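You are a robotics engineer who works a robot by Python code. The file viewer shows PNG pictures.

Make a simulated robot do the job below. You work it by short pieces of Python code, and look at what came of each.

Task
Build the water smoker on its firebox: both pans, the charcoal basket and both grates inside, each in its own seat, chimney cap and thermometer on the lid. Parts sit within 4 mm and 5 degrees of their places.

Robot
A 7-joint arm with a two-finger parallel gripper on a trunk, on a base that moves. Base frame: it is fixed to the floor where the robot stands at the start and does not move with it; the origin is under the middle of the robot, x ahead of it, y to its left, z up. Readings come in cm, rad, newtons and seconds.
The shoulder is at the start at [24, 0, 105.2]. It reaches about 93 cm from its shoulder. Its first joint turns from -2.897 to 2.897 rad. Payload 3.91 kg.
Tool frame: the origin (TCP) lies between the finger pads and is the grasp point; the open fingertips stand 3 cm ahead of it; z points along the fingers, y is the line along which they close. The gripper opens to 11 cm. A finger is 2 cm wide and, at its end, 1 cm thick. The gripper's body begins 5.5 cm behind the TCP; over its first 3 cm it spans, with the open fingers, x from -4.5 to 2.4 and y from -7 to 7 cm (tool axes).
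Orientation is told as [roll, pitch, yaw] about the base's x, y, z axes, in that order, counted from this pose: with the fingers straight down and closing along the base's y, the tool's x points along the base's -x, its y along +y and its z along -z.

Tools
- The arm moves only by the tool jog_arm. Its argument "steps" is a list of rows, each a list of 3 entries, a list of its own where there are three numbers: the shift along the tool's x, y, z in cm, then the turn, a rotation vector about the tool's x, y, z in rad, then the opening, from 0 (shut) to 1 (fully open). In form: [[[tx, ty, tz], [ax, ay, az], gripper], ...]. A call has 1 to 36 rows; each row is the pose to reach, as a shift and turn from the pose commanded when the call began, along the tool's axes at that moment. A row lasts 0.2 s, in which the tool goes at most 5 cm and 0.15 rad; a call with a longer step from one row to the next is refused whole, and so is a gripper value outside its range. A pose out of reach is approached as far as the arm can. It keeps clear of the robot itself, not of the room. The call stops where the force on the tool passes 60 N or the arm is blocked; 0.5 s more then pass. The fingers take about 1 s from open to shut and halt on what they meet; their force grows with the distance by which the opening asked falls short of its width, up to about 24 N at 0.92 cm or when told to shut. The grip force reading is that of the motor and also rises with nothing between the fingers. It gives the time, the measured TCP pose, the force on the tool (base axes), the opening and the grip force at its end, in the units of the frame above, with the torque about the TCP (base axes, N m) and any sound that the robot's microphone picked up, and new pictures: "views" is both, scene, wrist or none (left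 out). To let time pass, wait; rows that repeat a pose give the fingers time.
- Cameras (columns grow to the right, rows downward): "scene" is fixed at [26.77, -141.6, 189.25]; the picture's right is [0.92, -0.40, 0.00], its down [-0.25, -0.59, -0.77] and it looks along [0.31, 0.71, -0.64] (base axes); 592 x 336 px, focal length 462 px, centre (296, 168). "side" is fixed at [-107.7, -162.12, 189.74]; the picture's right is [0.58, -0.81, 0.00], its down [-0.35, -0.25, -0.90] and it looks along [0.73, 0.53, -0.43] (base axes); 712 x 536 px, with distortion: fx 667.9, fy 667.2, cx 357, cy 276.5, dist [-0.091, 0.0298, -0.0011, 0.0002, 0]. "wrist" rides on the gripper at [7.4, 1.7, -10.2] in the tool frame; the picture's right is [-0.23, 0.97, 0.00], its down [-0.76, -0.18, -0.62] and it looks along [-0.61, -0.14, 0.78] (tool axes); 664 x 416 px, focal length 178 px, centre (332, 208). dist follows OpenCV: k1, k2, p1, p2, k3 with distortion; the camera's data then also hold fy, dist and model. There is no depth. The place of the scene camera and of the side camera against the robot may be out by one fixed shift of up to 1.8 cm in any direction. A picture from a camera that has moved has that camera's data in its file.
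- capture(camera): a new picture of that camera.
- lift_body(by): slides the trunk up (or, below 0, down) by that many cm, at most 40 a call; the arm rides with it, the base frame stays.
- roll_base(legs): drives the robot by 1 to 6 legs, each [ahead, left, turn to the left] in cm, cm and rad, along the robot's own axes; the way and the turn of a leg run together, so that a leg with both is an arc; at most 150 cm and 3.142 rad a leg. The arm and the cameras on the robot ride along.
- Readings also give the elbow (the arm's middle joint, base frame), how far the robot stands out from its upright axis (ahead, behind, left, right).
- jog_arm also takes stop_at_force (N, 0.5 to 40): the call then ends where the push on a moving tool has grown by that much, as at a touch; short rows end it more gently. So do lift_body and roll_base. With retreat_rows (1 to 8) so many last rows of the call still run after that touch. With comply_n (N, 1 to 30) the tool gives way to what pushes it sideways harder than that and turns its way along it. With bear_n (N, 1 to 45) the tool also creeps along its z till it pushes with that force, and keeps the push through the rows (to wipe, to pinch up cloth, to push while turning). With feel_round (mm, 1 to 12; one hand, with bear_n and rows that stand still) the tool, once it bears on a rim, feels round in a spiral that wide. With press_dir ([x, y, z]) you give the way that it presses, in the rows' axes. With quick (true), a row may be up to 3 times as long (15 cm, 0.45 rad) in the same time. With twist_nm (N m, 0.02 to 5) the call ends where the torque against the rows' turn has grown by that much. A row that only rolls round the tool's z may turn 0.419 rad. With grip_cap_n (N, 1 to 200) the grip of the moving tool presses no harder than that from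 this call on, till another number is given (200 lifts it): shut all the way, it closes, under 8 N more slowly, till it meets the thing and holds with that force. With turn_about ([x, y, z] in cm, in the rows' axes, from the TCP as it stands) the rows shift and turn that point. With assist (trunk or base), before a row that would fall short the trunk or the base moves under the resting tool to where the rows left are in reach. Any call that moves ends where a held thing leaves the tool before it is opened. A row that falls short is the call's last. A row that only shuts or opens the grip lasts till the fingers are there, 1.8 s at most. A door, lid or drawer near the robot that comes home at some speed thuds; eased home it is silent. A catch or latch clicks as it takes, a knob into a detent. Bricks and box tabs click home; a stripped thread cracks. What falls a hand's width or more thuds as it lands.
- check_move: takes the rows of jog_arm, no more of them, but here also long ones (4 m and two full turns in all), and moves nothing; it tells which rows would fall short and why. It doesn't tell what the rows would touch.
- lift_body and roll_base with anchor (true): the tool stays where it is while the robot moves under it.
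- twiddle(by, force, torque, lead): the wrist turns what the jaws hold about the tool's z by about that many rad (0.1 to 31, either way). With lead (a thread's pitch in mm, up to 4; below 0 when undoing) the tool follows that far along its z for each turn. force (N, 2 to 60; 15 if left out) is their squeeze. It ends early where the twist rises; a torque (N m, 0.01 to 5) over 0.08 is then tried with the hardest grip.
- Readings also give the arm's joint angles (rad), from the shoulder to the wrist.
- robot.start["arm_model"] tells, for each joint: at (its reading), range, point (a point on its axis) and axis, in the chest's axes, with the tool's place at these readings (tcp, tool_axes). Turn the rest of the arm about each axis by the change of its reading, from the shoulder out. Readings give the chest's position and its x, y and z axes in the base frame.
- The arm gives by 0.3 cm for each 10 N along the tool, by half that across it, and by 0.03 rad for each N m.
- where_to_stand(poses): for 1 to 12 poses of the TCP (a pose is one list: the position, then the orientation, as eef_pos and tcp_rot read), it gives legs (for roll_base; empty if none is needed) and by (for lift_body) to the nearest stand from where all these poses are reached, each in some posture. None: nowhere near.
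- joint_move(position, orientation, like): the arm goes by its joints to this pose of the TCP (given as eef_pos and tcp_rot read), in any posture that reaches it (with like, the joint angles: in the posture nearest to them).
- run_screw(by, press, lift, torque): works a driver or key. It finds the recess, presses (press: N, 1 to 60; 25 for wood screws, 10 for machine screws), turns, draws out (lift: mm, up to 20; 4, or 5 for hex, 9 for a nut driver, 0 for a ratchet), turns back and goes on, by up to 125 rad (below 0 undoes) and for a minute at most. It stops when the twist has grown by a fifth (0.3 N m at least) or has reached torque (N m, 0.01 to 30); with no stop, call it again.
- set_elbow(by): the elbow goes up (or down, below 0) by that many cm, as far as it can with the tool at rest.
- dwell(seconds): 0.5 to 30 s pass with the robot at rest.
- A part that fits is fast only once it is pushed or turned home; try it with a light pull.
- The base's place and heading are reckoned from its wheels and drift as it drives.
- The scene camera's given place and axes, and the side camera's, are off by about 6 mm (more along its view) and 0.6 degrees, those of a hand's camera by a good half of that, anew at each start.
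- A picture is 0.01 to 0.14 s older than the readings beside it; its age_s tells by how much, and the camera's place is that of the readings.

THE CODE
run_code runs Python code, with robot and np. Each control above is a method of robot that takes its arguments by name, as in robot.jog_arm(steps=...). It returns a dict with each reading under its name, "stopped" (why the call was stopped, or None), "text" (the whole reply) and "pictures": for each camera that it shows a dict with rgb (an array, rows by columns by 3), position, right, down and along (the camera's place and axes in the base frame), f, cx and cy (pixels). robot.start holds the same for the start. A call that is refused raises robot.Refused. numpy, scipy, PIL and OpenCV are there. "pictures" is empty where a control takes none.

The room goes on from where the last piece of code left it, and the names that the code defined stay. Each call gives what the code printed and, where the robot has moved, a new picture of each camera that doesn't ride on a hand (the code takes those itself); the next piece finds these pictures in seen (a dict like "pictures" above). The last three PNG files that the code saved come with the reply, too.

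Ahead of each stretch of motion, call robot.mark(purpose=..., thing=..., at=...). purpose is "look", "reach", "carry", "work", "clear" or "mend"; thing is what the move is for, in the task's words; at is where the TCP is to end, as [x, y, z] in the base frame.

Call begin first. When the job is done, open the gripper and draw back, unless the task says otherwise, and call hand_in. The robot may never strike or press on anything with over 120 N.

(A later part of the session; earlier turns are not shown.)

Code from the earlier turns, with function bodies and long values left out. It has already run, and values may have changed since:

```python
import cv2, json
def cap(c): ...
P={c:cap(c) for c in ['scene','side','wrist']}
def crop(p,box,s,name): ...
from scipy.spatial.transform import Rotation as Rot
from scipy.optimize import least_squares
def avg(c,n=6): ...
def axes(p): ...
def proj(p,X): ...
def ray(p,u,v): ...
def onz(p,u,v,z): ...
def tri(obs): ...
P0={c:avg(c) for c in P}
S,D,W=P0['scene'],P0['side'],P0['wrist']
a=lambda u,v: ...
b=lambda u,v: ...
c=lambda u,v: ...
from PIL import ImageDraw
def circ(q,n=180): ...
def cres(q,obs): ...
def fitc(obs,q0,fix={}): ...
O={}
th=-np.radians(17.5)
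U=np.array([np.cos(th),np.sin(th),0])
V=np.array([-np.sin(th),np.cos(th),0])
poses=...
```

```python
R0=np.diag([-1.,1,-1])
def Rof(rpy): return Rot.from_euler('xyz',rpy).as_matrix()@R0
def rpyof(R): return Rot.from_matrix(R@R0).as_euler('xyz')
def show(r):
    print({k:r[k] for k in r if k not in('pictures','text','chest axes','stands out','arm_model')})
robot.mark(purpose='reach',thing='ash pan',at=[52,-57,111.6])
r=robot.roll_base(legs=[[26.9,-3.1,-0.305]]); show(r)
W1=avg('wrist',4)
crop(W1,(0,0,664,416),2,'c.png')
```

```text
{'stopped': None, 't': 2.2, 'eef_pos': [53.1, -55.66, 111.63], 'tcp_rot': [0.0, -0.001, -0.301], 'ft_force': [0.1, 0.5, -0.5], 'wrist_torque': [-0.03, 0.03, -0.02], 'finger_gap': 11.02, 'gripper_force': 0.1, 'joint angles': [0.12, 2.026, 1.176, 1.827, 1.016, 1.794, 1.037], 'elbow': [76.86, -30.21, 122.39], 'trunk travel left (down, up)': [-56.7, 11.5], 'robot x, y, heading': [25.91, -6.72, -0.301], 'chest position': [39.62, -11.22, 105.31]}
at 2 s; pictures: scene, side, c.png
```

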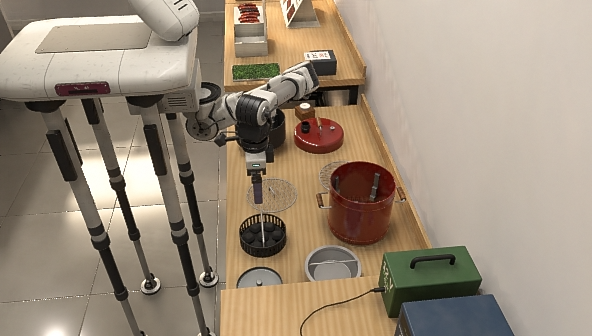

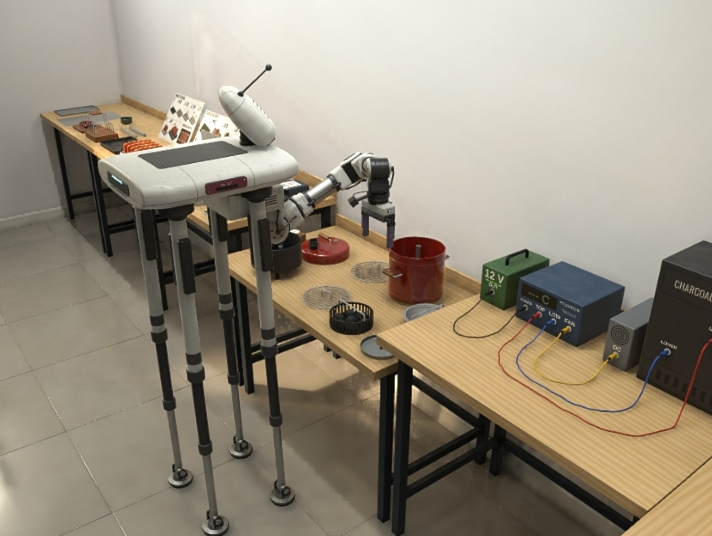

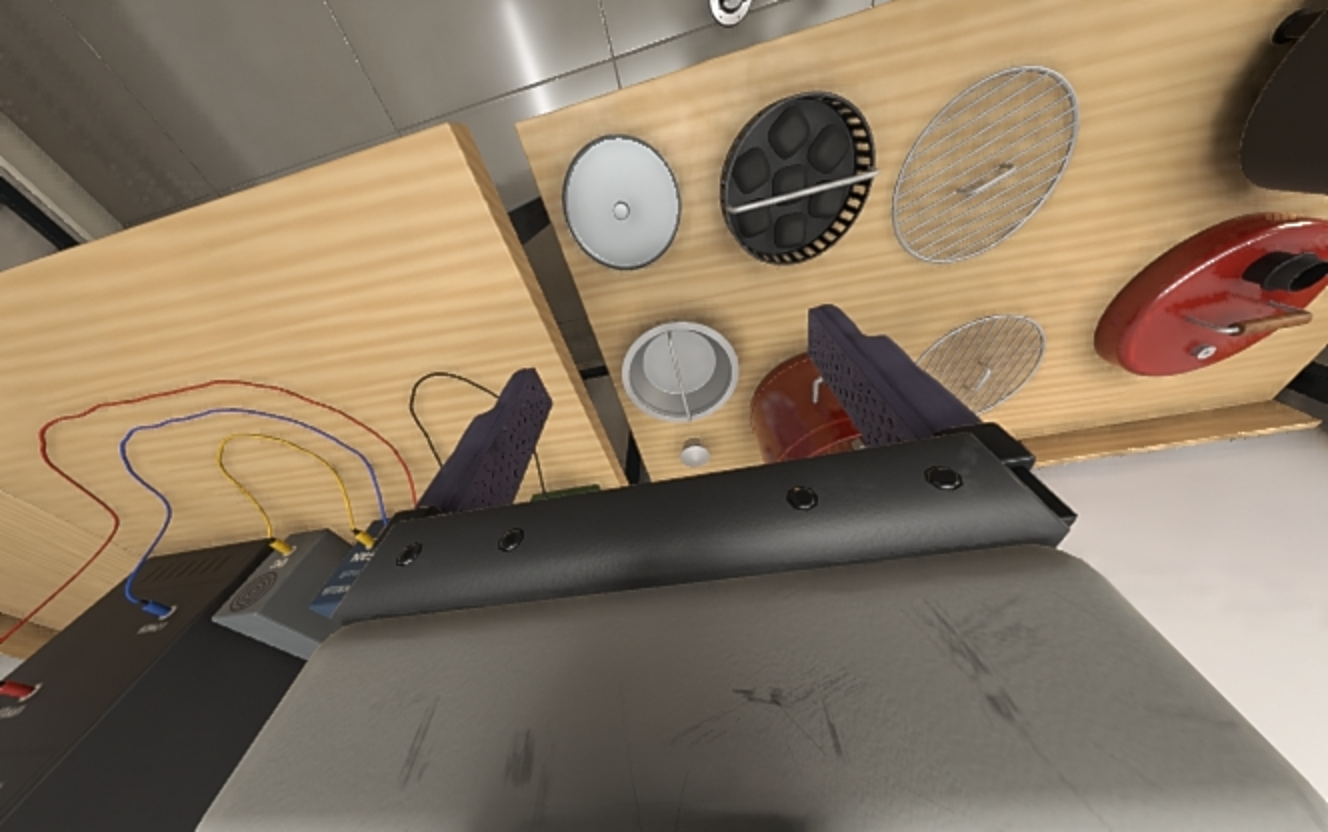

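```python
uvf=lambda X:np.array([np.dot(X[:2],U[:2]),np.dot(X[:2],V[:2])])
w=lambda u,v:(W1,u/2,v/2)
print('knob',onz(*w(621,210),74.9),'cap',onz(*w(695,455),75),'tablecorner',onz(*w(517,123),72),'next',onz(*w(450,124),86),uvf(onz(*w(450,124),86)),uvf(onz(*w(624,480),86)))
print(tri([w(621,210),c(532,327)]),tri([w(517,123),c(455,240)]))
CMD={'p':np.array(r['eef_pos'],float),'R':Rof(r['tcp_rot']),'g':1.0}
LAST=r
def Rz(yaw): return Rof([0,0,yaw])
def rows_for(poses):
    out=[]
    for p,R,g in poses:
        out.append([list(map(float,CMD['R'].T@(p-CMD['p']))),list(map(float,Rot.from_matrix(CMD['R'].T@R).as_rotvec())),float(np.clip(g,0,1))])
    return out
def plan(wps,v=4.5,w=0.135,blend=6,ease=True):
    # wps: list of (pos, yaw or R or None, grip or None); corners are rounded
    pts=[np.r_[CMD['p'],0,0,0,CMD['g']]]; 
    for p,R,g in wps:
        if R is None: rv=pts[-1][3:6]
        else:
            if np.isscalar(R): R=Rz(R)
            rv=Rot.from_matrix(CMD['R'].T@R).as_rotvec()
        pts.append(np.r_[p,rv,pts[-1][6] if g is None else g])
    pts=np.array(pts); dense=[pts[0]]
    for i in range(1,len(pts)-1):
        l0=np.linalg.norm(pts[i,:3]-pts[i-1,:3]); l1=np.linalg.norm(pts[i+1,:3]-pts[i,:3])
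        A=pts[i]+(pts[i-1]-pts[i])*min(.5,blend/max(l0,1e-6)); B=pts[i]+(pts[i+1]-pts[i])*min(.5,blend/max(l1,1e-6))
        for t in np.linspace(0,1,20): dense.append((1-t)**2*A+2*t*(1-t)*pts[i]+t*t*B)
    dense.append(pts[-1]); dense=np.array(dense); d=np.diff(dense,axis=0)
    s=np.r_[0,np.cumsum(np.maximum(np.linalg.norm(d[:,:3],axis=1)/v,np.linalg.norm(d[:,3:6],axis=1)/w)+1e-9)]
    n=1
    while True:
        k=np.arange(n); sp=np.minimum(1,np.minimum((k+1)*.4,(n-k)*.33)) if ease else np.ones(n)
        if sp.sum()>=s[-1]:break
        n+=1
    ss=np.cumsum(sp)/sp.sum()*s[-1]
    Q=np.stack([np.interp(ss,s,dense[:,j]) for j in range(7)],1)
    return [(q[:3],CMD['R']@Rot.from_rotvec(q[3:6]).as_matrix(),q[6]) for q in Q]
def run(poses,quiet=False,**kw):
    global LAST
    r=robot.jog_arm(steps=rows_for(poses),**kw); LAST=r
    if r['stopped']:
        CMD['p']=np.array(r['eef_pos'],float); CMD['R']=Rof(r['tcp_rot']); CMD['g']=poses[-1][2]
    else: CMD['p'],CMD['R'],CMD['g']=np.array(poses[-1][0]),poses[-1][1],poses[-1][2]
    if not quiet: print(len(poses),'rows; cmd',CMD['p'],rpyof(CMD['R'])); print(' | '.join(l for l in r['text'].split('\n') if not l.startswith(('chest','stands','robot x'))))
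    return r
def go(wps,v=4.5,w=0.135,blend=6,ease=True,**kw): return run(plan(wps,v,w,blend,ease),**kw)
def chk(wps,**kw):
    ps=plan(wps,**kw); print(len(ps),robot.check_move(steps=rows_for(ps))['text'])
def grip(g,**kw): return run([(CMD['p'],CMD['R'],g)],**kw)
chk([([50,-59.6,86],-0.9,.4),([50,-59.6,76],-0.9,.4)])
chk([([50,-59.6,90],-0.9,.4),([66,-25,97],-0.3,.4),([75.8,9.5,95],0.3,.4),([75.8,9.5,80],0.3,.4)])
```

```text
knob [ 50.186 -59.639  74.9  ] cap [ 89.591 -70.33   75.   ] tablecorner [ 37.957 -65.136  72.   ] next [ 37.819 -65.925  86.   ] [ 55.893 -51.502] [ 98.476 -50.277]
(array([ 50.08, -60.06,  73.52]), [array([-1.2, -0.4]), array([0.9, 0.5])]) (array([ 37.52, -65.67,  70.79]), [array([-1.5, -0.5]), array([1.2, 0.6])])
10 every row is in reach
26 would fall short: row 11, 12, 13, 14, 15, 16, 17, 18, 19, 20, 21, 22, 23, 24, 25, 26 (row 11: joint 4 at its end (1 is at the shoulder); short by 0.5 cm and 0.0 rad; another posture of the arm reaches the last pose; with assist the robot looks for a place from which the rows are in reach)
at 2 s; pictures: scene, side
```

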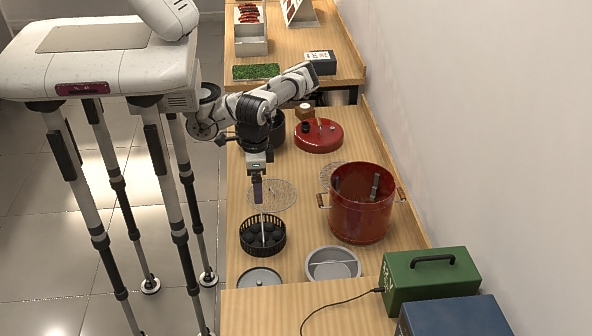

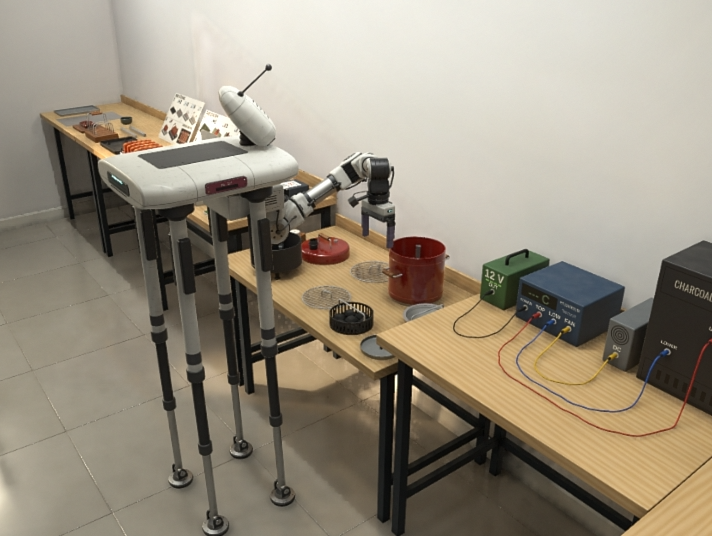

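```python
robot.mark(purpose='reach',thing='ash pan',at=[50.1,-59.8,75.5])
r=go([([50.1,-59.7,86],-0.75,.42)])
W2=avg('wrist',4)
crop(W2,(0,0,664,416),2,'c.png')
```

```text
8 rows; cmd [ 50.1 -59.7  86. ] [ 0.    0.   -0.75]
t: 4.2 | eef_pos: [50.2, -59.84, 85.94] | tcp_rot: [-0.001, 0.002, -0.75] | ft_force: [0.1, 0.0, -0.2] | wrist_torque: [0.0, 0.01, 0.0] | finger_gap: 4.66 | gripper_force: 0.1 | joint angles: [0.26, 1.686, 1.616, 1.972, 1.48, 1.484, 1.365] | elbow: [77.78, -35.94, 109.11] | joints allow a turn about the tool's z of: [1.571, -4.363] | trunk travel left (down, up): [-56.7, 11.5]
at 4 s; pictures: scene, side, c.png
```

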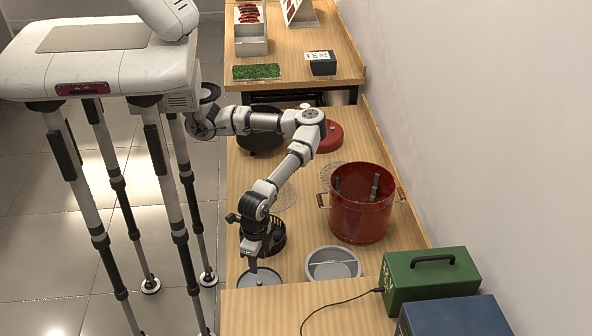

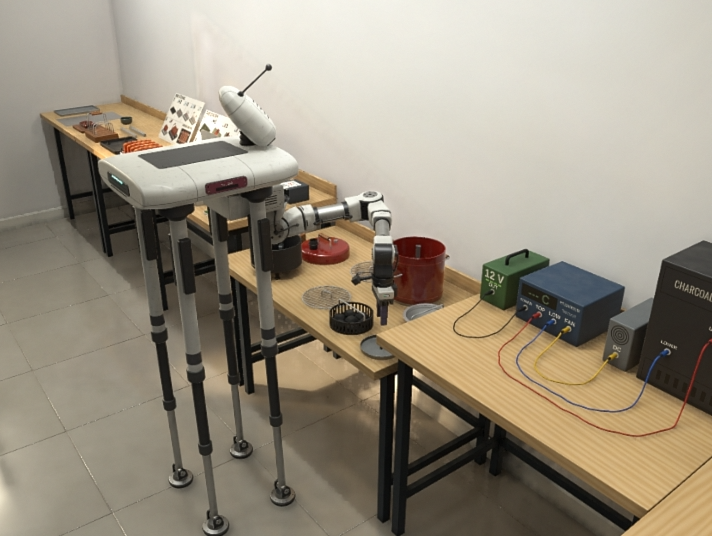

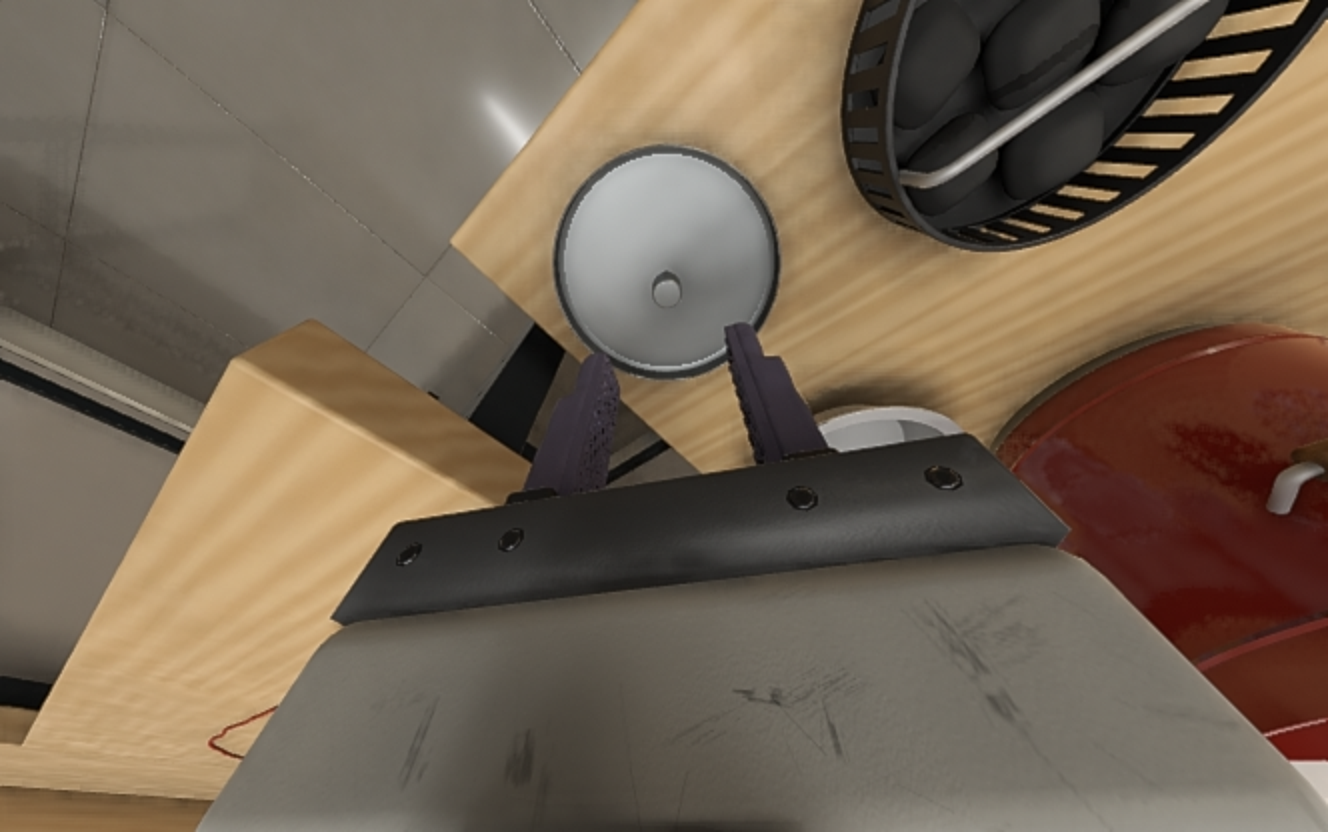

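```python
w2=lambda u,v:(W2,u/2,v/2)
print('knob',tri([w(621,210),w2(667,292)]),'corner',tri([w(517,123),w2(451,242)]),'next',tri([w(450,124),w2(234,360)]))
def toolcam(p,r):
    R=Rof(r['tcp_rot']); return R.T@(p['position']-np.array(r['eef_pos'])), axes(p)@R
print(toolcam(W2,r)); print({k:v for k,v in W2.items() if k!='rgb'})
tp,ta=toolcam(W2,r)
TC=dict(position=tp,right=ta[0],down=ta[1],along=ta[2],f=178.1,cx=332.,cy=208.)
def over(p,box,s,name,curves=[],pts=[]):
    im=crop(p,box,s,name); d=ImageDraw.Draw(im)
    for cv in curves:
        for x,y in (np.asarray(cv)-box[:2])*s: d.ellipse([x-1,y-1,x+1,y+1],fill=(0,255,0))
    for x,y in (np.asarray(pts).reshape(-1,2)-box[:2])*s: d.ellipse([x-2,y-2,x+2,y+2],fill=(0,255,255))
    im.save(name)
def fing(g): return [proj(TC,[[x,s*g/2,z] for z in np.linspace(-3,3,13)]) for x in(-1,1) for s in(-1,1)]
over(W2,(260,120,430,260),7,'a.png',fing(4.66))
over(W1,(220,130,480,260),5,'b.png',fing(11.02))
```

```text
knob (array([ 50.21, -59.51,  75.33]), [array([0.3, 0.1]), array([-0.7,  0.2])]) corner (array([ 38.09, -65.12,  72.28]), [array([0.1, 0.7]), array([-0.6, -0.9])]) next (array([ 37.83, -65.98,  85.92]), [array([0. , 0.3]), array([-0.6, -0.5])])
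(array([  7.27 ,   1.846, -10.007]), array([[-0.226,  0.974,  0.002],
       [-0.762, -0.176, -0.623],
       [-0.606, -0.142,  0.782]]))
{'position': array([ 46.16, -53.54,  95.96]), 'right': array([ 0.83 ,  0.558, -0.003]), 'down': array([ 0.439, -0.649,  0.621]), 'along': array([ 0.345, -0.517, -0.783]), 'f': 178.1, 'cx': 332.0, 'cy': 208.0, 'age_s': 0.036}
at 4 s; pictures: a.png, b.png
```

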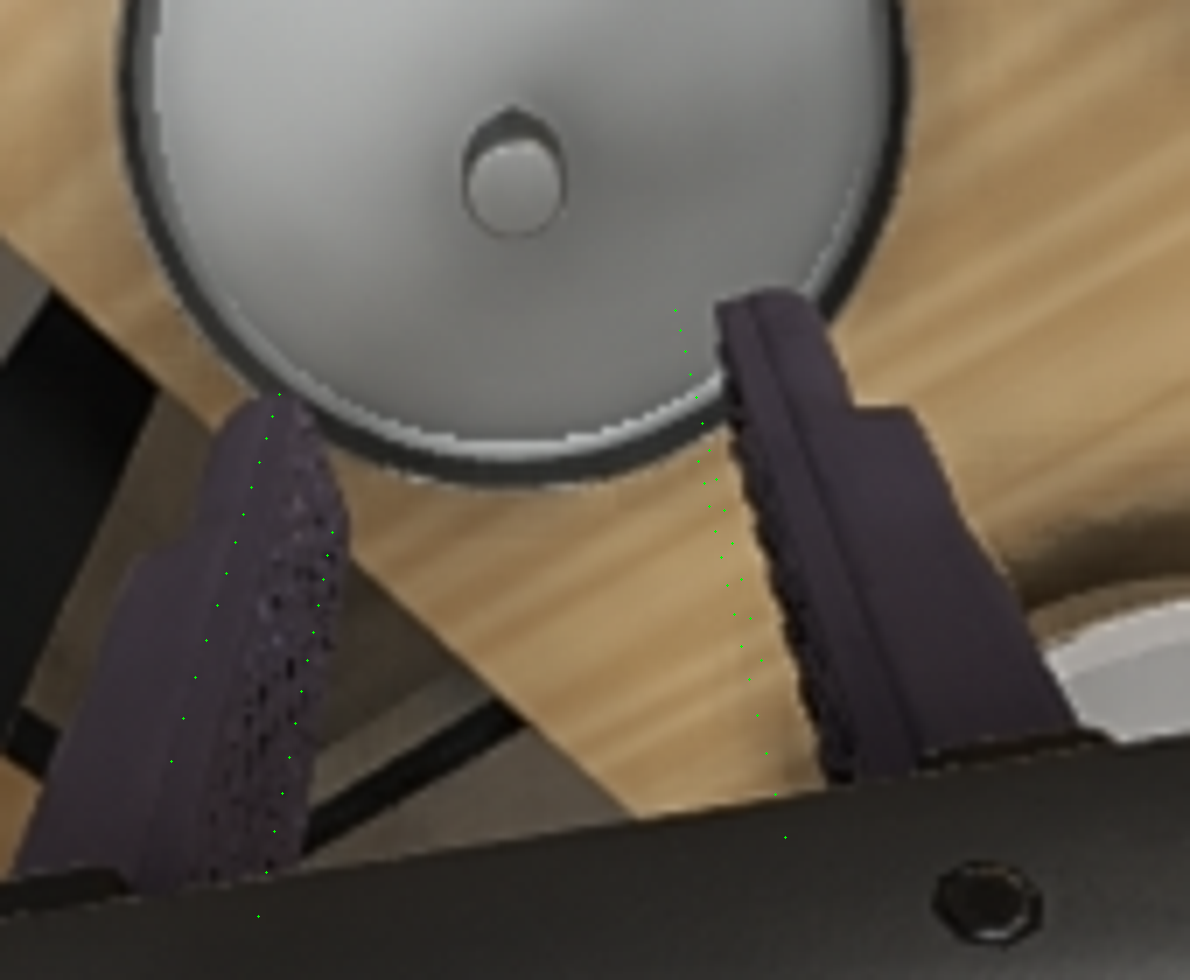

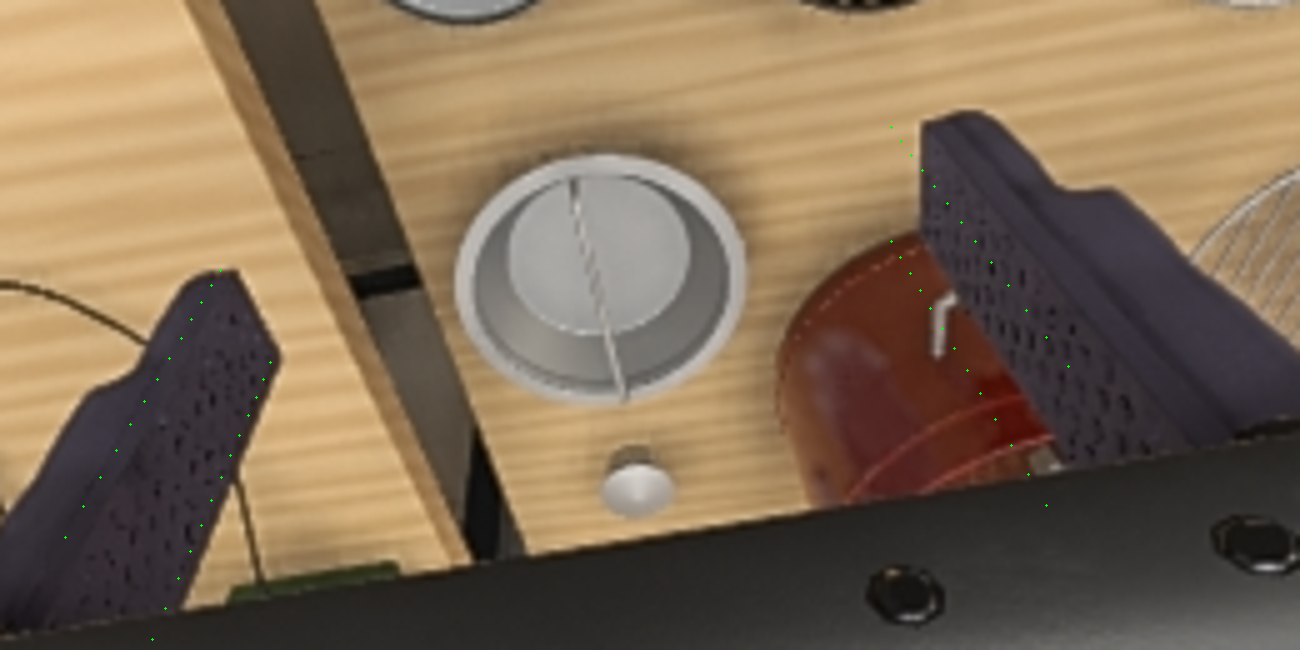

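```python
A0=np.array([[-0.2275,0.9738,0],[-0.7604,-0.1777,-0.6247],[-0.6083,-0.1421,0.7809]]); uu,_,vv=np.linalg.svd(A0); A0=uu@vv
t0=np.array([7.37,1.73,-10.17])
VW={}
def addview(name,p,r):
    Ra=Rof(r['tcp_rot']); M=axes(p).T@A0; uu,_,vv=np.linalg.svd(M); Rb=uu@vv
    R=Rot.from_matrix([Ra,Rb]).mean().as_matrix()
    pa=np.array(r['eef_pos']); pb=p['position']-Rb@t0
    VW[name]=dict(p=(pa+pb)/2,R=R,rgb=p['rgb'],gap=r['finger_gap'],pa=pa,pb=pb,raw=p)
    print(name,'read',pa,'cam-derived',pb,rpyof(Ra),rpyof(Rb))
addview('W1',W1,dict(eef_pos=[53.1,-55.66,111.63],tcp_rot=[0,-0.001,-0.301],finger_gap=11.02)); addview('W2',W2,r)
CAL=np.zeros(6)
def tcam(cal=None):
    cal=CAL if cal is None else cal
    A=A0@Rot.from_rotvec(cal[3:]).as_matrix().T
    return dict(position=t0+cal[:3],right=A[0],down=A[1],along=A[2],f=178.1,cx=332.,cy=208.)
def wcam(n,cal=None,dp=None):
    v=VW[n]; t=tcam(cal); dp=v.get('dp',np.zeros(6)) if dp is None else dp
    R=Rot.from_rotvec(dp[3:]).as_matrix()@v['R']; A=axes(t)@R.T
    return dict(position=v['p']+dp[:3]+R@t['position'],right=A[0],down=A[1],along=A[2],f=178.1,cx=332.,cy=208.,rgb=v['rgb'])
FING=[(4.66,1,1,260+716/7,120+303/7),(4.66,1,-1,260+298/7,120+392/7),(4.66,-1,-1,260+350/7,120+520/7),
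      (11.02,1,1,220+921/5,130+122/5),(11.02,-1,1,220+920/5,130+232/5),(11.02,1,-1,220+236/5,130+269/5),(11.02,-1,-1,220+282/5,130+357/5)]
PTS={'knob':[('W1',310.5,105),('W2',260+515/7,120+187/7)],'tc':[('W1',258.5,61.5),('W2',225.5,121)],'nc':[('W1',225,62),('W2',117,180)]}
CIR={}; CQ={}
def cres_fast(q,p,uv):
    d=np.c_[(uv[:,0]-p['cx'])/p['f'],(uv[:,1]-p['cy'])/p['f'],np.ones(len(uv))]@axes(p)
    X=p['position']+d*((q[2]-p['position'][2])/d[:,2])[:,None]
    n=X-q[:3]; n/=np.linalg.norm(n,axis=1)[:,None]; C=q[:3]+n*q[3]; T=np.c_[-n[:,1],n[:,0],0*n[:,0]]
    a0=proj(p,C); t=proj(p,C+.01*T)-a0; t/=np.linalg.norm(t,axis=1)[:,None]; e=uv-a0
    return e[:,0]*t[:,1]-e[:,1]*t[:,0]
def bundle():
    global CAL
    vn=list(VW); pn=list(PTS); cn=list(CIR)
    X0=[tri([(wcam(n),u,v) for n,u,v in PTS[k]])[0] for k in pn]
    x0=np.r_[CAL,0,0,0,np.zeros(6*len(vn)),np.ravel(X0),np.ravel([CQ[k] for k in cn])]
    o1=9+6*len(vn); o2=o1+3*len(pn)
    def f(x):
        cal=x[:6]; res=[cal[:3]/.22,cal[3:]/.005,x[6:9]/[.1,.1,.05]]
        dps=x[9:o1].reshape(-1,6); res.append((dps/[.05,.05,.05,.001,.001,.001]).ravel())
        cams={n:wcam(n,cal,dps[i]) for i,n in enumerate(vn)}; t=tcam(cal)
        for g,sx,sy,u,v in FING: res.append((proj(t,[sx*(1+x[6]),sy*(g/2+x[7]),3+x[8]])-[u,v])/.8)
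        for i,k in enumerate(pn):
            for n,u,v in PTS[k]: res.append((proj(cams[n],x[o1+3*i:o1+3*i+3])-[u,v])/.5)
        for i,k in enumerate(cn):
            for n,uv in CIR[k].items(): res.append(cres_fast(x[o2+4*i:o2+4*i+4],cams[n],uv)/(.3*np.sqrt(max(1,len(uv)/8))))
        return np.concatenate(res)
    s=least_squares(f,x0,loss='soft_l1'); x=s.x; CAL=x[:6]
    sd=np.sqrt(np.diag(np.linalg.pinv(s.jac.T@s.jac)))
    print('cal',CAL,'sd',sd[:6],'fing',x[6:9],'cost',s.cost)
    for i,n in enumerate(vn): VW[n]['dp']=x[9+6*i:15+6*i]
    for i,k in enumerate(pn): print(k,x[o1+3*i:o1+3*i+3],sd[o1+3*i:o1+3*i+3])
    for i,k in enumerate(cn): CQ[k]=x[o2+4*i:o2+4*i+4]; print(k,CQ[k],sd[o2+4*i:o2+4*i+4])
from scipy.ndimage import map_coordinates,gaussian_filter
def edges(p,q,pol=0,rng=3,ang=None,n=90,chan=None,thr=4,mask=None):
    # pol>0: brighter outward
    g=p['rgb'].astype(float)@(np.array(chan) if chan is not None else np.ones(3)/3); g=gaussian_filter(g,.5)
    C=circ(q,n); a0=proj(p,C); q2=np.array(q,float); q2[3]+=.05; ao=proj(p,circ(q2,n))-a0
    t=np.roll(a0,-1,0)-np.roll(a0,1,0); nn=np.c_[t[:,1],-t[:,0]]; nn/=np.linalg.norm(nn,axis=1)[:,None]; nn*=np.sign((nn*ao).sum(1))[:,None]
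    out=[]; s=np.arange(-rng,rng+.01,.1)
    for i in range(n):
        u,v=a0[i]
        if (C[i]-p['position'])@p['along']<1 or not(3<u<g.shape[1]-3 and 3<v<g.shape[0]-3): continue
        if ang is not None and not any((i*360/n-lo)%360<=(hi-lo)%360 for lo,hi in ang): continue
        if mask is not None and not mask(u,v): continue
        xy=a0[i]+s[:,None]*nn[i]
        pr=lambda o:map_coordinates(g,[xy[:,1]+o*nn[i,1]-.5,xy[:,0]+o*nn[i,0]-.5],order=1)
        d=pr(.6)-pr(-.6); d=np.abs(d) if pol==0 else d*pol; j=np.argmax(d)
        if d[j]>thr and 0<j<len(s)-1:
            m=(np.abs(s-s[j])<1.)&(d>.6*d[j]); ww=(d-.6*d[j])*m; out.append((xy*ww[:,None]).sum(0)/ww.sum())
    return np.array(out)
def track(p,q,free=(0,1,3),rngs=(5,2.5,1.5),**kw):
    q=np.array(q,float); free=list(free)
    for rg in rngs:
        uv=edges(p,q,rng=rg,**kw)
        def f(x):
            qq=q.copy();qq[free]=x;return cres_fast(qq,p,uv)
        s=least_squares(f,q[free],loss='cauchy',f_scale=.4); q[free]=s.x
    ok=np.abs(s.fun)<.7
    print(' track',q,ok.sum(),'/',len(uv),'rms',np.sqrt(np.mean(s.fun[ok]**2)).round(2)); return q,uv[ok]
bundle()
CIR['ash']={}
for n in('W1','W2'):
    CQ['ash'],CIR['ash'][n]=track(wcam(n),[50,-59.7,73.3,7],pol=1,chan=[1,0,0])
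bundle()
over(wcam('W2'),(260,60,430,200),7,'a.png',[proj(wcam('W2'),circ(CQ['ash']))],CIR['ash']['W2'])
```

```text
W1 read [ 53.1  -55.66 111.63] cam-derived [ 53.161 -55.63  111.584] [ 0.    -0.001 -0.301] [ 0.     0.002 -0.299]
W2 read [ 50.2  -59.84  85.94] cam-derived [ 50.33  -59.806  85.758] [-0.001  0.002 -0.75 ] [-0.002  0.005 -0.749]
cal [-0.073 -0.221  0.104  0.     0.001  0.   ] sd [0.097 0.071 0.152 0.004 0.003 0.004] fing [-0.046  0.114 -0.005] cost 2.340214371946309
knob [ 50.179 -59.806  75.156] [0.17  0.247 0.816]
tc [ 38.098 -65.26   72.551] [0.229 0.285 0.598]
nc [ 37.794 -66.067  86.033] [0.133 0.169 0.189]
 track [ 50.32  -60.002  73.3     7.04 ] 90 / 90 rms 0.14
 track [ 50.24  -59.923  73.3     6.986] 82 / 84 rms 0.26
cal [-0.09  -0.227  0.1   -0.     0.002  0.   ] sd [0.096 0.061 0.148 0.003 0.003 0.004] fing [-0.047  0.112 -0.005] cost 6.3677305993555064
knob [ 50.126 -59.73   75.409] [0.151 0.214 0.719]
tc [ 38.082 -65.264  72.518] [0.178 0.238 0.513]
nc [ 37.789 -66.08   86.021] [0.107 0.142 0.183]
ash [ 50.307 -60.02   72.93    7.096] [0.09  0.111 0.258 0.052]
at 4 s; pictures: a.png
```

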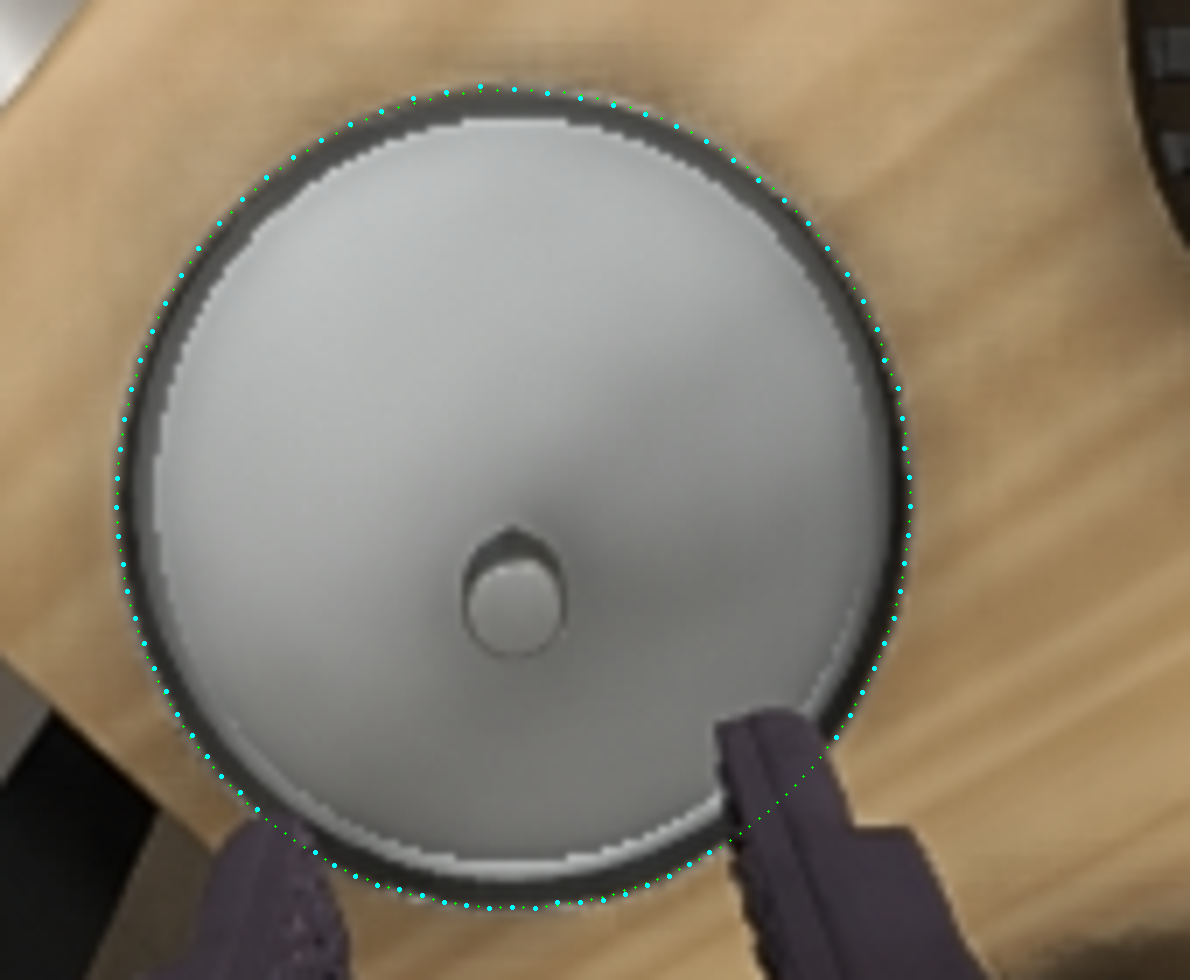

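```python
robot.mark(purpose='reach',thing='ash pan',at=[50.2,-59.9,75.9])
ps=plan([([50.17,-59.88,75.9],-0.75,.32)],v=3.5)
r=run(ps)
W3=avg('wrist',3); addview('W3',W3,r)
q,uv=track(wcam('W3'),CQ['ash'],pol=1,chan=[1,0,0],mask=lambda u,v:v<200); CIR['ash']['W3']=uv; bundle()
crop(W3,(0,0,664,416),2,'c.png')
```

```text
5 rows; cmd [ 50.17 -59.88  75.9 ] [ 0.    0.   -0.75]
t: 5.6 | eef_pos: [50.18, -59.82, 75.75] | tcp_rot: [-0.001, 0.004, -0.75] | ft_force: [0.4, 0.3, -0.1] | wrist_torque: [-0.02, 0.02, -0.01] | finger_gap: 3.6 | gripper_force: 0.0 | joint angles: [0.29, 1.562, 1.803, 1.941, 1.662, 1.356, 1.351] | elbow: [77.39, -37.25, 104.12] | joints allow a turn about the tool's z of: [1.571, -4.363] | trunk travel left (down, up): [-56.7, 11.5]
W3 read [ 50.18 -59.82  75.75] cam-derived [ 50.177 -59.742  75.634] [-0.001  0.004 -0.75 ] [-0.001  0.002 -0.75 ]
 track [ 50.478 -60.174  72.93    7.326] 39 / 49 rms 0.36
cal [-0.102 -0.221  0.115  0.     0.002  0.001] sd [0.093 0.055 0.15  0.002 0.002 0.004] fing [-0.049  0.107 -0.005] cost 14.9172691320701
knob [ 50.099 -59.665  75.776] [0.144 0.206 0.716]
tc [ 38.15  -65.176  72.846] [0.169 0.233 0.528]
nc [ 37.863 -65.984  86.253] [0.106 0.142 0.21 ]
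ash [ 50.258 -59.92   73.467   6.994] [0.073 0.089 0.202 0.038]
at 6 s; pictures: scene, side, c.png
```

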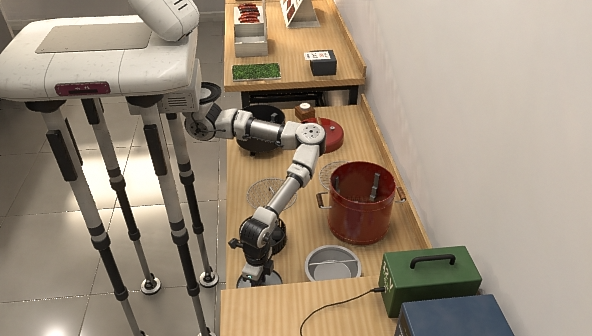

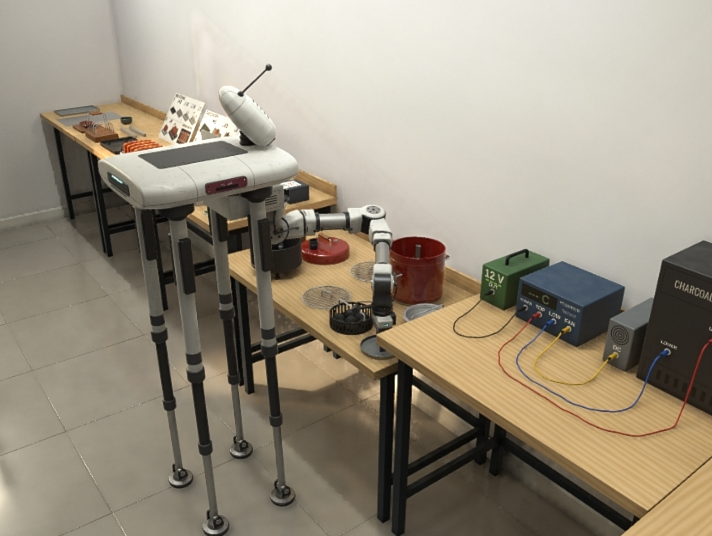

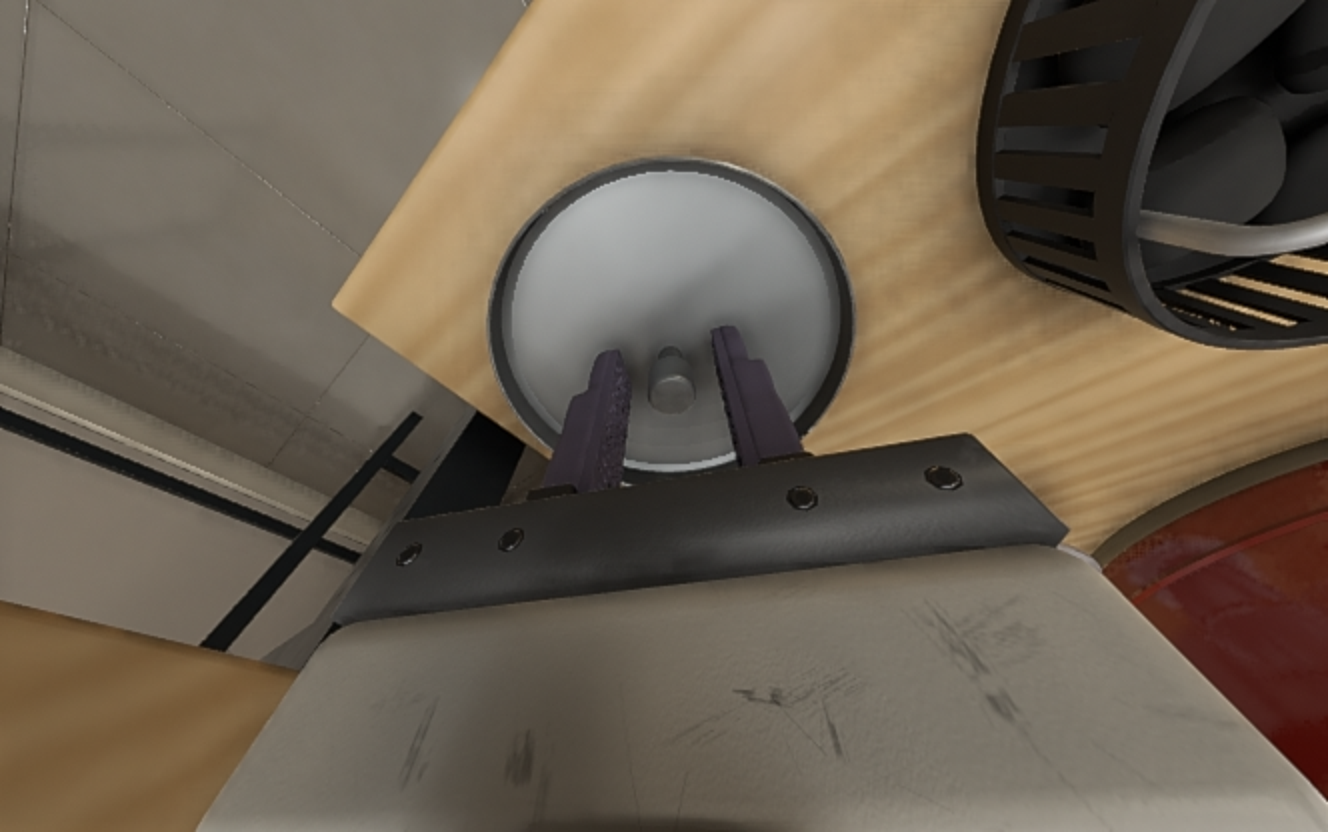

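```python
r=grip(0)
SH=np.array([49.17,-14.18,0]); HD=-0.301
def pol(rad,az,z): return np.array([SH[0]+rad*np.cos(az+HD),SH[1]+rad*np.sin(az+HD),z])
def topol(p): d=np.array(p[:2])-SH[:2]; return np.linalg.norm(d),np.arctan2(d[1],d[0])-HD
FB=np.array([76.2,9.2])
print(topol([50.2,-59.9]),topol(FB))
for yaw in (0.3,):
    wp=[([50.2,-59.6,90],-0.75,0),(pol(34,-0.7,97),-0.5,0),(pol(33,0,97),-0.2,0),(pol(34,0.55,96),0.1,0),([*FB,95],yaw,0),([*FB,80],yaw,0)]
    chk(wp)
W4=avg('wrist',3); addview('W4',W4,r)
crop(W4,(220,60,450,260),5,'c.png')
```

```text
1 rows; cmd [ 50.17 -59.88  75.9 ] [ 0.    0.   -0.75]
t: 6.4 | eef_pos: [50.17, -59.81, 75.75] | tcp_rot: [-0.001, 0.002, -0.75] | ft_force: [0.2, 0.2, 0.9] | mean force: [-0.18, 0.06, 0.04] | wrist_torque: [0.01, -0.01, -0.01] | finger_gap: 1.69 | gripper_force: 24.1 | joint angles: [0.29, 1.562, 1.803, 1.941, 1.662, 1.356, 1.351] | elbow: [77.39, -37.25, 104.12] | joints allow a turn about the tool's z of: [1.571, -4.363] | trunk travel left (down, up): [-56.7, 11.5]
(np.float64(45.731600671745575), np.float64(-1.2472717029768376)) (np.float64(35.738568801786116), np.float64(1.0141180322616292))
26 would fall short: row 22, 23, 24, 25, 26 (row 22: the arm would meet the robot's body; short by 1.1 cm and 0.017 rad; another posture of the arm reaches the last pose; with assist the robot looks for a place from which the rows are in reach)
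W4 read [ 50.17 -59.81  75.75] cam-derived [ 50.177 -59.732  75.645] [-0.001  0.002 -0.75 ] [-0.001  0.002 -0.75 ]
at 6 s; pictures: scene, side, c.png
```

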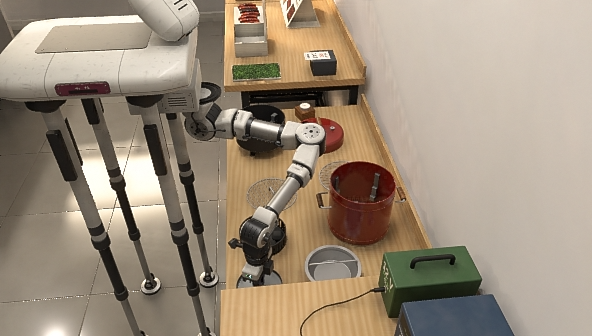

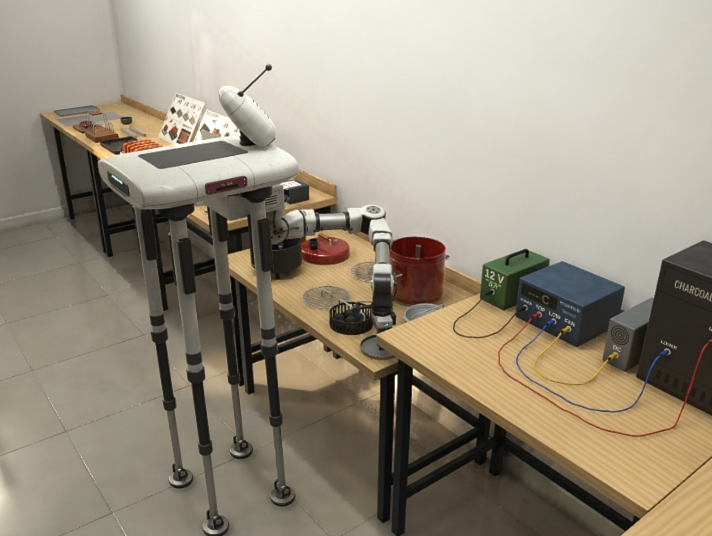

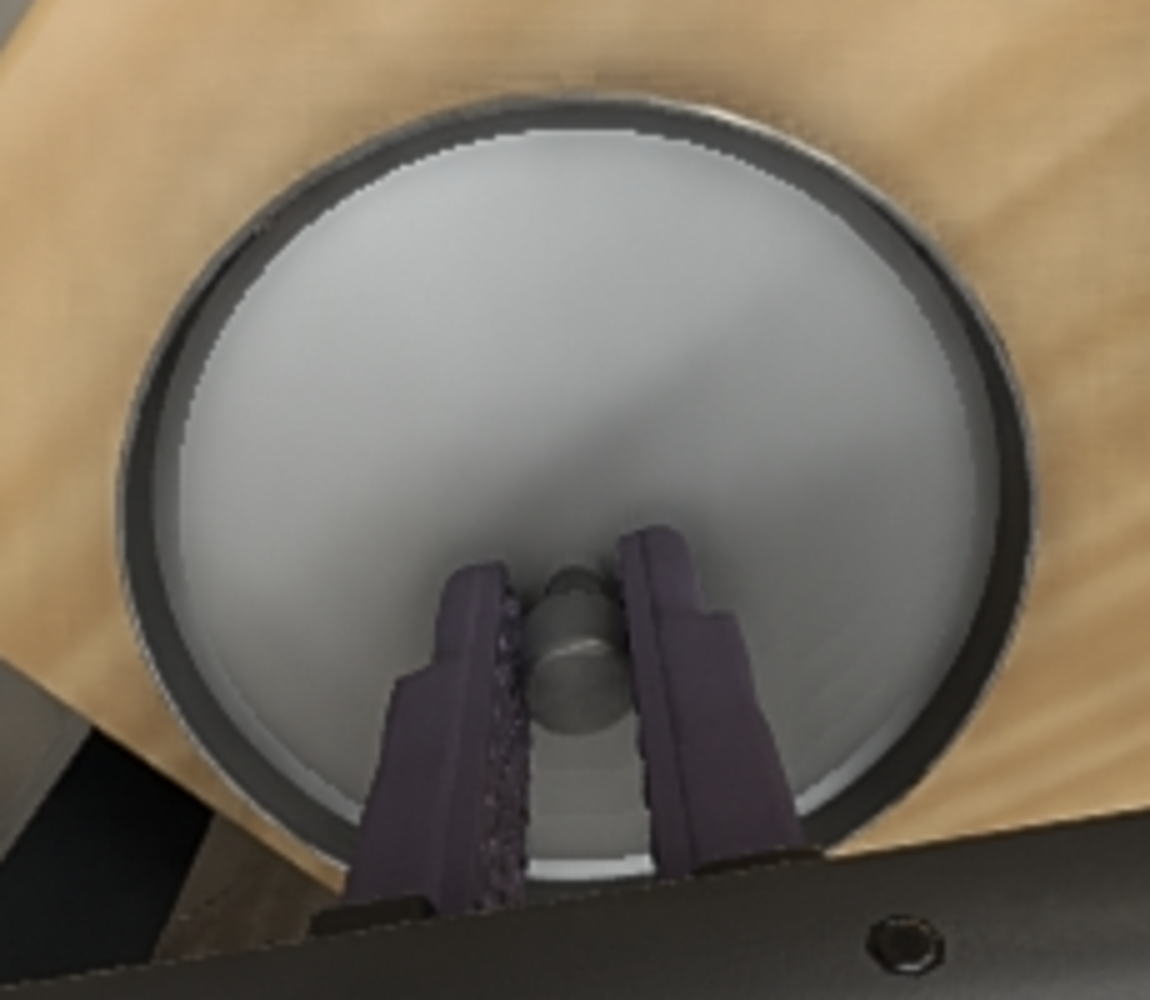

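```python
def test(rad,az,zs,dz,yaw=0.3):
    wp=[([50.2,-59.6,90-dz],-0.75,0),(pol(34,-0.7,97-dz),-0.5,0),(pol(33,0,97-dz),-0.2,0),(pol(34,az/2,zs[0]-dz),0.1,0)]+[(pol(rad,az,z-dz),yaw,0) for z in zs]
    rows=rows_for([(np.array(p),Rz(y),g) for p,y,g in wp])
    print(rad,az,zs,dz,robot.check_move(steps=rows)['text'][:170])
for az in (1.014,0.85,0.7):
    test(35.7,az,[95,90,85,80],11)
    test(35.7,az,[100,105,110,115,120,125,130],11)
```

```text
35.7 1.014 [95, 90, 85, 80] 11 would fall short: row 5 (row 5: the arm would meet the robot's body; short by 5.1 cm and 0.052 rad; another posture of the arm reaches the last pose; with assist the robo
35.7 1.014 [100, 105, 110, 115, 120, 125, 130] 11 would fall short: row 5, 6, 10, 11 (row 5: the arm would meet the robot's body; short by 1.9 cm and 0.017 rad; another posture of the arm reaches the last pose; with assi
35.7 0.85 [95, 90, 85, 80] 11 every row is in reach
35.7 0.85 [100, 105, 110, 115, 120, 125, 130] 11 would fall short: row 11 (row 11: the arm would meet the robot's body; short by 2.4 cm and 0.0 rad; another posture of the arm reaches the last pose; with assist the robo
35.7 0.7 [95, 90, 85, 80] 11 every row is in reach
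35.7 0.7 [100, 105, 110, 115, 120, 125, 130] 11 would fall short: row 11 (row 11: the arm would meet the robot's body; short by 1.9 cm and 0.0 rad; another posture of the arm reaches the last pose; with assist the robo
at 6 s; pictures: scene, side
```

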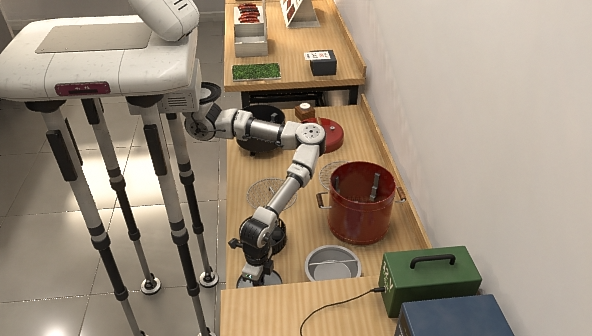

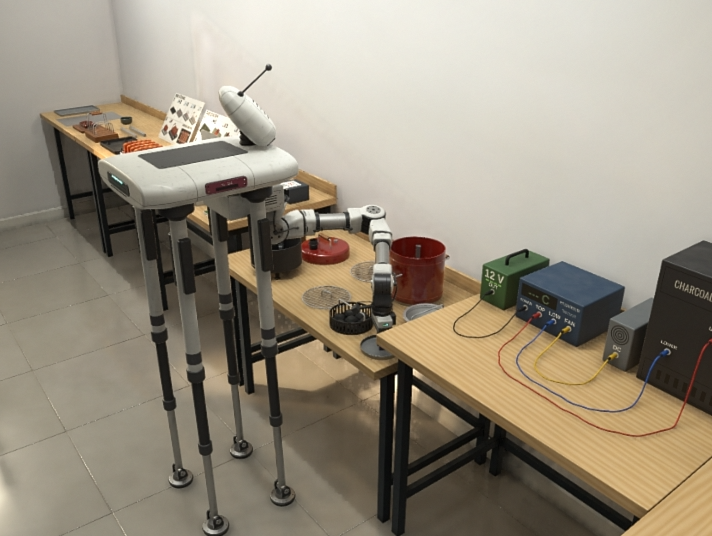

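```python
def sync(r):
    global LAST,SH,HD
    LAST=r; CMD['p']=np.array(r['eef_pos'],float); CMD['R']=Rz(r['tcp_rot'][2])
    HD=r['robot x, y, heading'][2]; SH=np.array(r['chest position'])+10*np.array([np.cos(HD),np.sin(HD),0])
robot.mark(purpose='carry',thing='ash pan',at=[76.2,9.2,80])
r=robot.lift_body(by=11.2); show(r)
r=robot.roll_base(legs=[[-0.6,-10.1,0.3]]); show(r); sync(r)
print(SH,HD,topol(FB),topol(CMD['p']))
wp=[(pol(38,-1.1,95),-0.4,0),(pol(33,-0.4,96),-0.2,0),(pol(34,0.3,96),0.1,0),([*FB,93],0.3,0)]
chk(wp+[([*FB,80],0.3,0)])
```

```text
{'stopped': None, 't': 8.5, 'eef_pos': [50.11, -59.87, 86.8], 'tcp_rot': [-0.001, 0.004, -0.75], 'ft_force': [0.0, 0.5, -1.3], 'wrist_torque': [0.0, 0.01, 0.0], 'finger_gap': 1.69, 'gripper_force': 24.1, 'joint angles': [0.288, 1.559, 1.799, 1.941, 1.663, 1.36, 1.353], 'elbow': [77.33, -37.02, 115.21], 'trunk travel left (down, up)': [-67.9, 0.3], 'robot x, y, heading': [25.96, -6.74, -0.301], 'chest position': [39.61, -11.21, 116.27]}
{'stopped': None, 't': 10.2, 'eef_pos': [62.19, -60.56, 86.87], 'tcp_rot': [-0.003, 0.001, -0.456], 'ft_force': [0.2, 0.2, -1.5], 'wrist_torque': [-0.02, 0.02, 0.01], 'finger_gap': 1.69, 'gripper_force': 24.1, 'joint angles': [0.288, 1.559, 1.799, 1.943, 1.663, 1.36, 1.351], 'elbow': [81.3, -30.78, 115.19], 'trunk travel left (down, up)': [-67.9, 0.4], 'robot x, y, heading': [24.33, -16.74, -0.008], 'chest position': [38.15, -17.09, 116.42]}
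[ 48.15 -17.17 116.42] -0.008 (np.float64(38.49931566926872), np.float64(0.7625312520463776)) (np.float64(45.6050738373101), np.float64(-1.2498454760519246))
22 every row is in reach
at 10 s; pictures: scene, side
```

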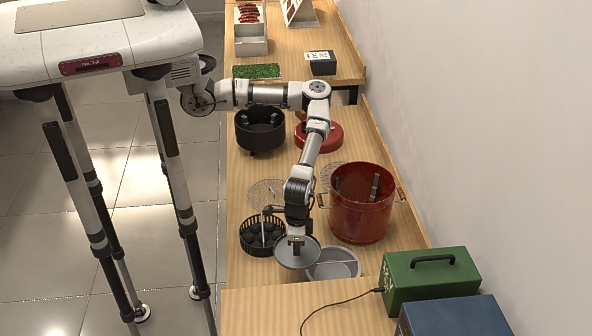

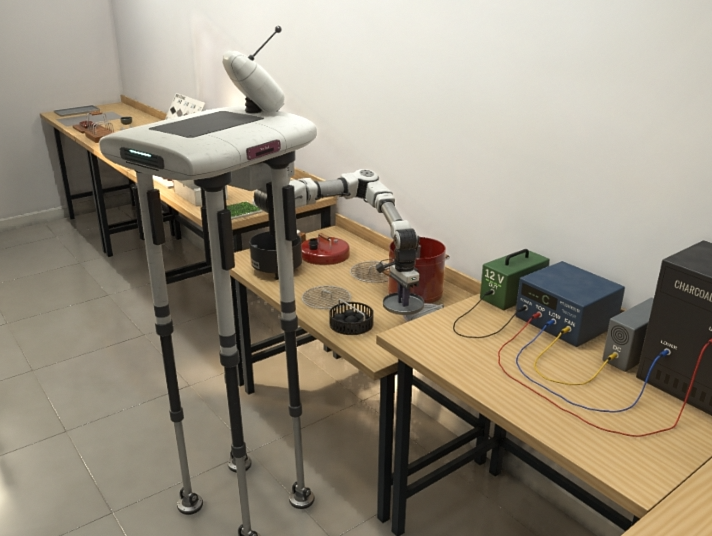

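```python
def snap(n,k=3):
    addview(n,avg('wrist',k),LAST); return wcam(n)
snap('W5')
S1,D1=avg('scene'),avg('side')
r=go([(pol(36,-1.15,97),-0.4,0),(pol(31,-0.7,98),-0.3,0),(pol(31,-0.1,98),-0.1,0),(pol(35,0.38,97),0.1,0)])
snap('W6')
crop(wcam('W5'),(0,0,664,416),2,'b.png')
crop(wcam('W6'),(0,0,664,416),2,'c.png')
```

```text
W5 read [ 62.19 -60.56  86.87] cam-derived [ 62.316 -60.473  86.775] [-0.003  0.001 -0.456] [-0.002  0.004 -0.455]
17 rows; cmd [80.756 -4.448 97.   ] [0.  0.  0.1]
t: 13.9 | eef_pos: [80.85, -4.42, 96.95] | tcp_rot: [-0.001, 0.002, 0.103] | ft_force: [0.3, 0.4, -1.3] | wrist_torque: [0.0, -0.02, 0.02] | finger_gap: 1.69 | gripper_force: 23.7 | joint angles: [-1.541, 1.663, 1.576, 2.321, 1.504, 1.503, 2.255] | elbow: [52.87, 18.41, 119.73] | joints allow a turn about the tool's z of: [0.698, -5.236] | trunk travel left (down, up): [-67.9, 0.4]
W6 read [80.85 -4.42 96.95] cam-derived [80.769 -4.397 96.92 ] [-0.001  0.002  0.103] [-0.002  0.006  0.102]
at 14 s; pictures: scene, side, b.png, c.png
```

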